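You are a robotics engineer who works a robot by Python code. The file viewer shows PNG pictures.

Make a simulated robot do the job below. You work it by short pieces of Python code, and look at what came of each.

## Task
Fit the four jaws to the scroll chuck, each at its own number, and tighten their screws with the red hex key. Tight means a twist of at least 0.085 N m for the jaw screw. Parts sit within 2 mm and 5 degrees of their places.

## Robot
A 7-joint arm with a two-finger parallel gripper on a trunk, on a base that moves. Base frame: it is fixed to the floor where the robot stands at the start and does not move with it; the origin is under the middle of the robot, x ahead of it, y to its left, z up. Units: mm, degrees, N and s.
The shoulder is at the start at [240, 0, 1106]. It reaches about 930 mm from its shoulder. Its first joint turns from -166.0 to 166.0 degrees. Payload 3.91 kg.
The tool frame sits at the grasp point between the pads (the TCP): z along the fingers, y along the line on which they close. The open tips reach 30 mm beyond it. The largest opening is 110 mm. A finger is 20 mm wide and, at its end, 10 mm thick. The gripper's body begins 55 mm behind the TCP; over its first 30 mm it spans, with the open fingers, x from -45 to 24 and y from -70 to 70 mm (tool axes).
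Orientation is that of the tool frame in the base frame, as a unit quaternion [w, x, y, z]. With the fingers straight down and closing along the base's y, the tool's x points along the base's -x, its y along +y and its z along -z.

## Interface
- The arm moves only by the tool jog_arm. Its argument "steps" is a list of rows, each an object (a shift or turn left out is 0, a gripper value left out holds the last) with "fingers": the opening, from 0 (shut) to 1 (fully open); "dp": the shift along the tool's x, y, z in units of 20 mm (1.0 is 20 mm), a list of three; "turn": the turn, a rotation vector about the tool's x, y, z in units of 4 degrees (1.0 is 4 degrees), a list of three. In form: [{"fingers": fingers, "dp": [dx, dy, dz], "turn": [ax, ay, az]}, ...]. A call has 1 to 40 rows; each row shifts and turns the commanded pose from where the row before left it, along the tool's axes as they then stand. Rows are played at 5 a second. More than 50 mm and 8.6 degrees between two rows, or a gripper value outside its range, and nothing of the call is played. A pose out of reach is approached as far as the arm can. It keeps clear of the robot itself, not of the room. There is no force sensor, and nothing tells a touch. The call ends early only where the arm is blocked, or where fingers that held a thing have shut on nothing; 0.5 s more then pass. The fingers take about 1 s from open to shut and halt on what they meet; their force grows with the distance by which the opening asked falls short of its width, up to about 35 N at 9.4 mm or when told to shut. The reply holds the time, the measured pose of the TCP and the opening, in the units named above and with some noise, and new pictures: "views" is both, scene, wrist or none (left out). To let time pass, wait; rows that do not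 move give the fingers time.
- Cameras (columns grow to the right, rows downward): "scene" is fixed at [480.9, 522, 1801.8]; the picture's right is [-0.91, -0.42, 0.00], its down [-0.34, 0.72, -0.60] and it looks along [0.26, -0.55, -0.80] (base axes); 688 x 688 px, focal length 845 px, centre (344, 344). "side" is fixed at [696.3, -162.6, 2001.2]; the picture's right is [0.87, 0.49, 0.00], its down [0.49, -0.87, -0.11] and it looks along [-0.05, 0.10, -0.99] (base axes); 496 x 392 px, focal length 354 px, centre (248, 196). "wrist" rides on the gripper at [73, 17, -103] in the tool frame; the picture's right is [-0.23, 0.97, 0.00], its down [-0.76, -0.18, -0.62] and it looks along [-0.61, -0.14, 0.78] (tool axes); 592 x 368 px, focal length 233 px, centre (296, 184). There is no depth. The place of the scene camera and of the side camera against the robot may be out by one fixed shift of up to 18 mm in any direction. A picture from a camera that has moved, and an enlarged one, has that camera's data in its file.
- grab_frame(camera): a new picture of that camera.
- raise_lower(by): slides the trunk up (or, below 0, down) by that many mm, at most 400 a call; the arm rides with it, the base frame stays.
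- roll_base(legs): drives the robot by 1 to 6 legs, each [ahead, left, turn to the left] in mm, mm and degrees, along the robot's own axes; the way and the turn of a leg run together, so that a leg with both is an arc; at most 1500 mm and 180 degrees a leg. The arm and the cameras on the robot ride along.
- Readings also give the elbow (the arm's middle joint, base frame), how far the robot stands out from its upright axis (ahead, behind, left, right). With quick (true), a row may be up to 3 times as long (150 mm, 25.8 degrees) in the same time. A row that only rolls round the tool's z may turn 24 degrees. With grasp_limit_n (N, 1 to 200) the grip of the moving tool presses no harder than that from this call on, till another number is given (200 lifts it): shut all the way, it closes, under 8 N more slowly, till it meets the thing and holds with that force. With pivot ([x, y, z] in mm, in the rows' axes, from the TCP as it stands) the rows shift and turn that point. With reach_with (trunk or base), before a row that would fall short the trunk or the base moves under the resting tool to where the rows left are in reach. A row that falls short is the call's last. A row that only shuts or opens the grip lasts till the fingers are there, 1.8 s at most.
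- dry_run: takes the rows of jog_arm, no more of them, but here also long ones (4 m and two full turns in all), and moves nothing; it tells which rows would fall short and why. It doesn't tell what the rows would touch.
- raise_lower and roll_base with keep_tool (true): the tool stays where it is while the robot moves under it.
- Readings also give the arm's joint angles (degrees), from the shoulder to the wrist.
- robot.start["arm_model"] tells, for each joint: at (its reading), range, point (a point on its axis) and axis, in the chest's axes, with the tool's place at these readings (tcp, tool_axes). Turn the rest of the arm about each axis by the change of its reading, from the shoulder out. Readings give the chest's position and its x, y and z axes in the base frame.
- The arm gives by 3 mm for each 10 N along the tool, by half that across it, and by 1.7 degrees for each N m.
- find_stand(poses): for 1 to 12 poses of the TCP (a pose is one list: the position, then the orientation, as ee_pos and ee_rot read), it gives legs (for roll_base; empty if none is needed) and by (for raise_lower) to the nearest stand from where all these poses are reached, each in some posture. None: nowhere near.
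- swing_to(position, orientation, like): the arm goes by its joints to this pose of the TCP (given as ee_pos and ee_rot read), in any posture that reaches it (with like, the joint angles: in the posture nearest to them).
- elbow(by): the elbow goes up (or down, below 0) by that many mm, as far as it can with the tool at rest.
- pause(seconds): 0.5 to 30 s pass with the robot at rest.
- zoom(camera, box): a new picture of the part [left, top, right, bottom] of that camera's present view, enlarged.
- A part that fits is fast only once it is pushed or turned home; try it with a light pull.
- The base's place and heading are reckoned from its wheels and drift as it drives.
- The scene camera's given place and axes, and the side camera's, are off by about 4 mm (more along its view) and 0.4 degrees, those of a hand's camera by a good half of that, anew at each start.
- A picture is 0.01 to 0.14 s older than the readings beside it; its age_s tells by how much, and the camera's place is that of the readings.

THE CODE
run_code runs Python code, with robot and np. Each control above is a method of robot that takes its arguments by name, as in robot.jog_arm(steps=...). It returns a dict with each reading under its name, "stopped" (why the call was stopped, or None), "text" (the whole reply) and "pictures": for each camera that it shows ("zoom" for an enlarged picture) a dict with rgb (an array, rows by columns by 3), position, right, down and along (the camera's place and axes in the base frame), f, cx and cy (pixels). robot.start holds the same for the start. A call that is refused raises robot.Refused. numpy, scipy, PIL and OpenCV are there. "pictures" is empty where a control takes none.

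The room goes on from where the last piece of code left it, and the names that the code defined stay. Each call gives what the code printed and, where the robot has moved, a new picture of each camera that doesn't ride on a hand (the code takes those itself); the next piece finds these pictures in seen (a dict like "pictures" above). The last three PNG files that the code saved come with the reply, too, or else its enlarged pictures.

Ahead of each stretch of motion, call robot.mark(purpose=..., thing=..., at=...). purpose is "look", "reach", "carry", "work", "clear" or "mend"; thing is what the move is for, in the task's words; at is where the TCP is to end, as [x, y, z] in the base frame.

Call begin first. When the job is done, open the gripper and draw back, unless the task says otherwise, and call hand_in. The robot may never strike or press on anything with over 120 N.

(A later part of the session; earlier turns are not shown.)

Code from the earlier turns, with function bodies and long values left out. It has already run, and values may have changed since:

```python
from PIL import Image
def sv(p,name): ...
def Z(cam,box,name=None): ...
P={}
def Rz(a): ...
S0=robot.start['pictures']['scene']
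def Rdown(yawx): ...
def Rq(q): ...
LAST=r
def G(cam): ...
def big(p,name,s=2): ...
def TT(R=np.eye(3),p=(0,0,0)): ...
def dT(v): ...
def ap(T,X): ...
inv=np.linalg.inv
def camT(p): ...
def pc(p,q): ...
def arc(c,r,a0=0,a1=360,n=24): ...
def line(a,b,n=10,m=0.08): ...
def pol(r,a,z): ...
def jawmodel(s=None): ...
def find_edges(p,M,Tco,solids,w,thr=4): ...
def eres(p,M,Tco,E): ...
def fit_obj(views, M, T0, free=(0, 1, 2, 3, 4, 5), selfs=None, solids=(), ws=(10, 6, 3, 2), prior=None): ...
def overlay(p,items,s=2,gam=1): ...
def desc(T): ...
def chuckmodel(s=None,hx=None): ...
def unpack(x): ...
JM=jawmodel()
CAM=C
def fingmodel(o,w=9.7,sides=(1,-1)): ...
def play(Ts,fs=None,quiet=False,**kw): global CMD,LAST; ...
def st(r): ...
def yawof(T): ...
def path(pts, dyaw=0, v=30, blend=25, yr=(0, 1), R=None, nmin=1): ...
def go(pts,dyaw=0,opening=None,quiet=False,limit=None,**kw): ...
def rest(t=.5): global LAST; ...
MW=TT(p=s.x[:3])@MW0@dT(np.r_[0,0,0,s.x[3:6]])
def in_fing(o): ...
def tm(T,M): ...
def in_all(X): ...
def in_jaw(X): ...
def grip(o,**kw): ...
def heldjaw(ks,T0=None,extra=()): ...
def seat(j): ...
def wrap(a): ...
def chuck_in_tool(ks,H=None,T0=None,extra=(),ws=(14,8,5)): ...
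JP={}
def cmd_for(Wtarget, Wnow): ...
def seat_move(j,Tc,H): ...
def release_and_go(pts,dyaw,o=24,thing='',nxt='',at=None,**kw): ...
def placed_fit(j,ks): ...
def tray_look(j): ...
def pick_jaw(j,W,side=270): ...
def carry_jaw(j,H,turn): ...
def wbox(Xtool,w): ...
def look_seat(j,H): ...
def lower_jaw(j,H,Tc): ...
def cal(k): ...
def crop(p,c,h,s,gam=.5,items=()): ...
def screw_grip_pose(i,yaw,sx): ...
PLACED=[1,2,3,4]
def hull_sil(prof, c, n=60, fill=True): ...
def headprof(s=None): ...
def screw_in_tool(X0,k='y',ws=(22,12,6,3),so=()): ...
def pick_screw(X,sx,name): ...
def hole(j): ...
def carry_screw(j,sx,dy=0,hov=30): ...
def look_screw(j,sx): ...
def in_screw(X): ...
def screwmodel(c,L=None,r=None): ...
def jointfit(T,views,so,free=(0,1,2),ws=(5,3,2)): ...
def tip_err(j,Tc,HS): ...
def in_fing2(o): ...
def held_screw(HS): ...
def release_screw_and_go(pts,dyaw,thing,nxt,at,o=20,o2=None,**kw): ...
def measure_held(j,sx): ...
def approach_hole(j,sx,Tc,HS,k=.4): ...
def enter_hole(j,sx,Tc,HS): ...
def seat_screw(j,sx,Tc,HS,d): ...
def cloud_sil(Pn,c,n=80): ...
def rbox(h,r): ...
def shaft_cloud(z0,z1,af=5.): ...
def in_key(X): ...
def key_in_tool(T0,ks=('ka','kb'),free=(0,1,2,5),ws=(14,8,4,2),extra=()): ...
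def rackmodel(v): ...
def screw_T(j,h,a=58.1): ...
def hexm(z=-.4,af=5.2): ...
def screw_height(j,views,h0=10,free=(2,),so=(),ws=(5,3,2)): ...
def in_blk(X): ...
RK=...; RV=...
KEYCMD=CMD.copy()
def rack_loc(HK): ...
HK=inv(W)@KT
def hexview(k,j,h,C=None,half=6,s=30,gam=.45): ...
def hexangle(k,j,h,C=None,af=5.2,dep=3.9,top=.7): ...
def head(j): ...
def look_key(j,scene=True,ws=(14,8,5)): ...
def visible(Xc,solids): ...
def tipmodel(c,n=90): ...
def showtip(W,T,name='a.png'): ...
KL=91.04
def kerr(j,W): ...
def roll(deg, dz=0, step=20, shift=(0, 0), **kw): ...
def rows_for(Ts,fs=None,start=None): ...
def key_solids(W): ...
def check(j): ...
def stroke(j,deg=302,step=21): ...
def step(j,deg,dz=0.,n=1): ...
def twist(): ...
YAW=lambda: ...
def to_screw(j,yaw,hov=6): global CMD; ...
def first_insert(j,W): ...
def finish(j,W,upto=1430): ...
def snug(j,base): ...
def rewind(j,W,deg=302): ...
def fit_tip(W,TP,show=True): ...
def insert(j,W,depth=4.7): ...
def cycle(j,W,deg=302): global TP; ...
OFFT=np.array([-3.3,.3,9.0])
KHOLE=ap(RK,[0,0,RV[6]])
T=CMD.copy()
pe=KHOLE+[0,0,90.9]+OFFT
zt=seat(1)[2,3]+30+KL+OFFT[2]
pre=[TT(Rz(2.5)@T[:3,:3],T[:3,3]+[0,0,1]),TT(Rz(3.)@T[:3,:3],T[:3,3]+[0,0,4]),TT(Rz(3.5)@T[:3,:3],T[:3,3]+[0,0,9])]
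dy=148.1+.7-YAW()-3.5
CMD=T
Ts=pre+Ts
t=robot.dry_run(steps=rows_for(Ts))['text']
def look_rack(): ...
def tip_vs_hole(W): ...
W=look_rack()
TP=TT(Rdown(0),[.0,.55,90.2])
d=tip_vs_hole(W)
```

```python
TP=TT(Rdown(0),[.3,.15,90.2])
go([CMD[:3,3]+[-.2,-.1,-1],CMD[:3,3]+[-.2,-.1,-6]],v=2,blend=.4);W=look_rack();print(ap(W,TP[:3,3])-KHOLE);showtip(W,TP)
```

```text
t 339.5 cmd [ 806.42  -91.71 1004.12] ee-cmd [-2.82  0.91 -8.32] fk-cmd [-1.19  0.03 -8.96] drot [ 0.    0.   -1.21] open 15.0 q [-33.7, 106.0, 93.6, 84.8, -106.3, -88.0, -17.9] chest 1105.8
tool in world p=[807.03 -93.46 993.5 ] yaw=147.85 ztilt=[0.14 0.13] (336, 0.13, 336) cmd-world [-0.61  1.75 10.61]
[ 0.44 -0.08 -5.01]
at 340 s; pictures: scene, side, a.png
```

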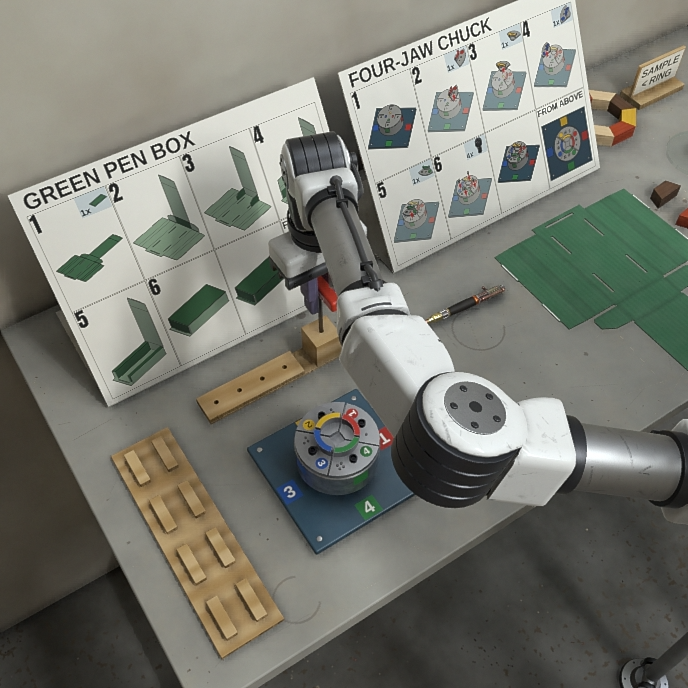

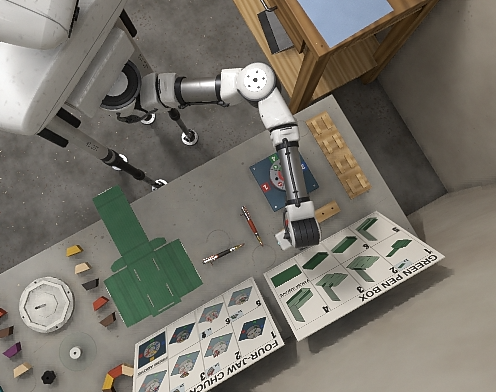

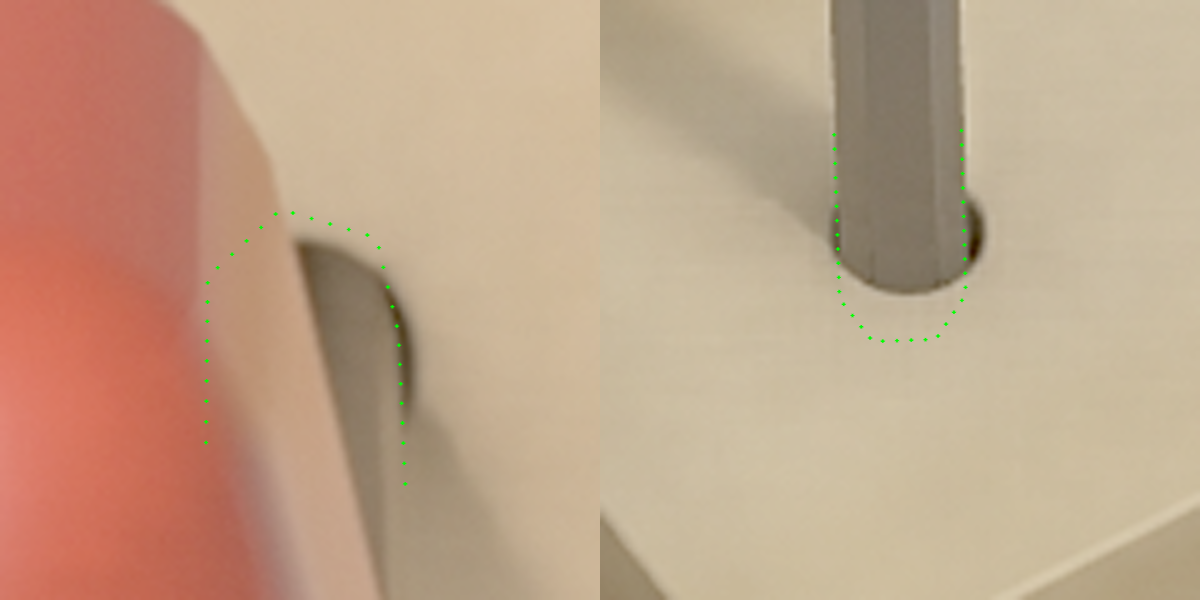

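```python
go([CMD[:3,3]+[-.25,.3,-40.6]],v=9);W=rack_loc(HK);assert W[2,3]<955
pe=CMD[:3,3]+[-15,0,125]
robot.mark(purpose='clear',thing='red hex key',at=list(np.array(LAST['ee_pos'])+[-15,0,125]))
grip(40,quiet=True)
go([CMD[:3,3]+[0,0,75],pe],opening=110,v=26,blend=20)
P['fs']=Z('scene',[280,385,395,500]);P['fd']=Z('side',[246,141,328,207]);P['fk']=Z('scene',[265,272,380,387])
for j in PLACED:
    T,e=fit_obj([(P['fs'],CAM['s'])],JM,seat(j),(0,1,5),in_jaw,[(in_jaw,JP[i]) for i in PLACED if i!=j],ws=(4,3,2));D=inv(seat(j))@T
    print(j,desc(D),e,'screw',screw_height(j,[(P['fs'],CAM['s'])],6.1),hexangle('fs',j,6.1,dep=3.7))
sv(P['fs'],'a.png');Image.fromarray(np.hstack([P['s_key']['rgb'],P['fk']['rgb']])).save('b.png')
```

```text
t 341.2 cmd [806.17 -91.41 963.52] ee-cmd [-2.17 -1.09 -9.42] fk-cmd [-3.25 -0.87 -9.13] drot [ 0.    0.   -1.21] open 15.0 q [-33.7, 103.5, 96.5, 86.2, -104.0, -84.6, -18.7] chest 1104.7
tool in world p=[807.02 -93.54 953.04] yaw=147.90 ztilt=[0.15 0.2 ] (291, 0.12, 289) cmd-world [-0.85  2.12 10.48]
t 343.8 cmd [ 791.17  -91.41 1088.52] ee-cmd [ -2.37   0.81 -10.02] fk-cmd [-2.31  0.11 -9.5 ] drot [-0.14 -0.08 -0.74] open 109.9 q [-34.8, 112.7, 88.3, 83.3, -112.3, -94.1, -17.7] chest 1104.7
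Traceback (most recent call last):
  File "code95", line 9, in <module>
    print(j,desc(D),e,'screw',screw_height(j,[(P['fs'],CAM['s'])],6.1),hexangle('fs',j,6.1,dep=3.7))
                                                                       ~~~~~~~~^^^^^^^^^^^^^^^^^^^^
  File "code61", line 5, in hexangle
    C=CAM[k[0]] if C is None else C;p=P[k];g=p['rgb'].astype(float).mean(2);sc=[];A=np.arange(0,60,.5)
      ~~~^^^^^^
KeyError: 'f'
at 344 s; pictures: scene, side, 913_zoom.png, 914_zoom.png, 915_zoom.png
```

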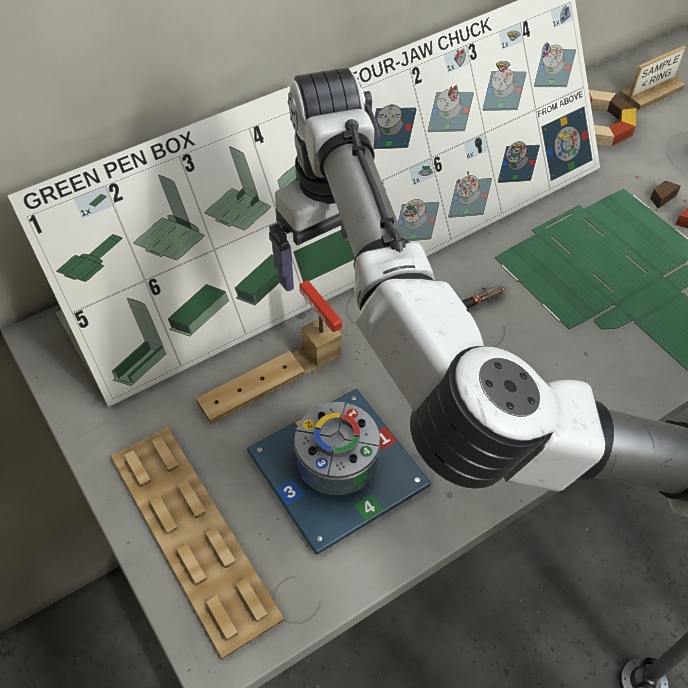

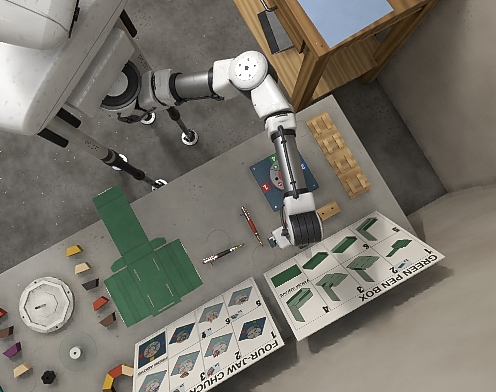

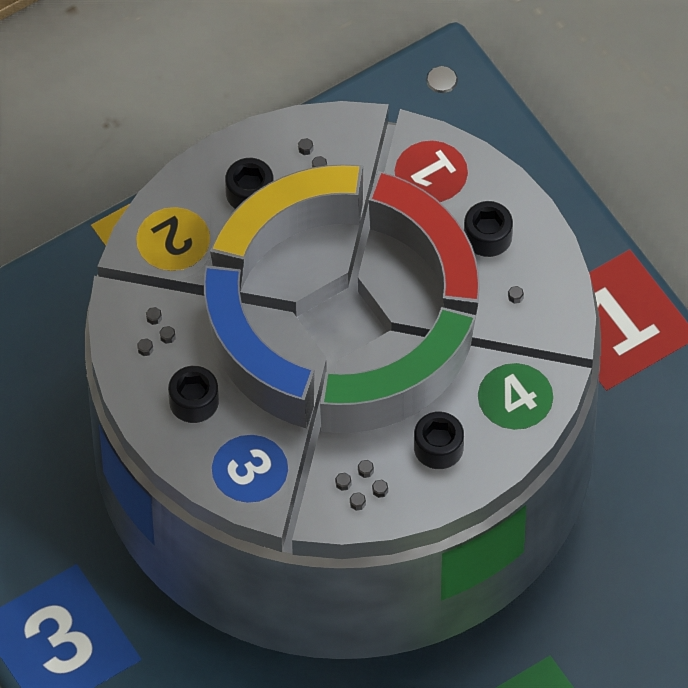

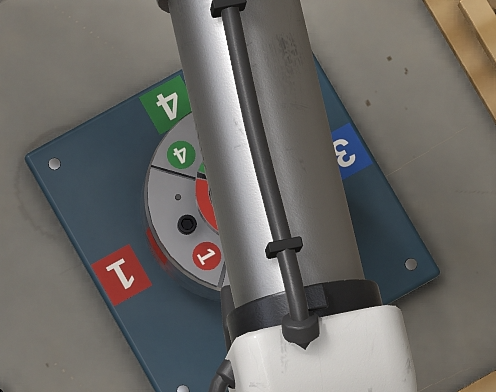

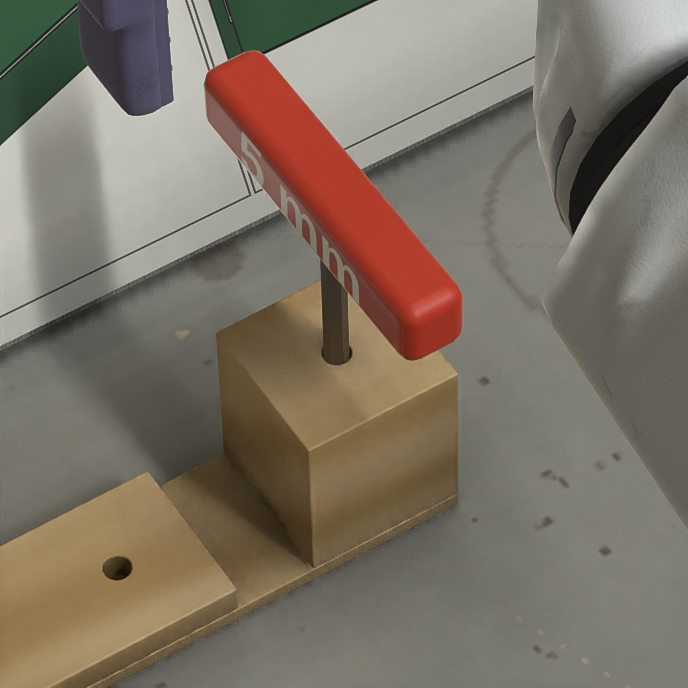

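```python
for j in PLACED:
    T,e=fit_obj([(P['fs'],CAM['s'])],JM,seat(j),(0,1,5),in_jaw,[(in_jaw,JP[i]) for i in PLACED if i!=j],ws=(4,3,2));D=inv(seat(j))@T
    print(j,desc(D),e,'screw',screw_height(j,[(P['fs'],CAM['s'])],6.1),hexangle('fs',j,6.1,C=CAM['s'],dep=3.7))
```

```text
1 p=[-0.33  0.04  0.  ] yaw=359.94 ztilt=[0. 0.] (166, 0.13, 162) screw (array([34.95,  0.  ,  6.11]), (50, 0.09, 50)) (np.float64(28.0), 807, 371)
2 p=[ 0.19 -0.36  0.  ] yaw=0.40 ztilt=[0. 0.] (170, 0.17, 168) screw (array([34.95,  0.  ,  6.06]), (39, 0.07, 39)) (np.float64(20.5), 623, 299)
3 p=[-0.26 -0.28  0.  ] yaw=0.11 ztilt=[0. 0.] (176, 0.11, 169) screw (array([34.95,  0.  ,  6.14]), (61, 0.13, 61)) (np.float64(31.0), 662, 315)
4 p=[-0.3   0.11  0.  ] yaw=359.90 ztilt=[0. 0.] (172, 0.08, 168) screw (array([34.95,  0.  ,  6.18]), (61, 0.18, 61)) (np.float64(18.5), 735, 360)
at 344 s; pictures: none, as the robot has not moved
```

Request:
hand_in()

```text
Handed in.
```

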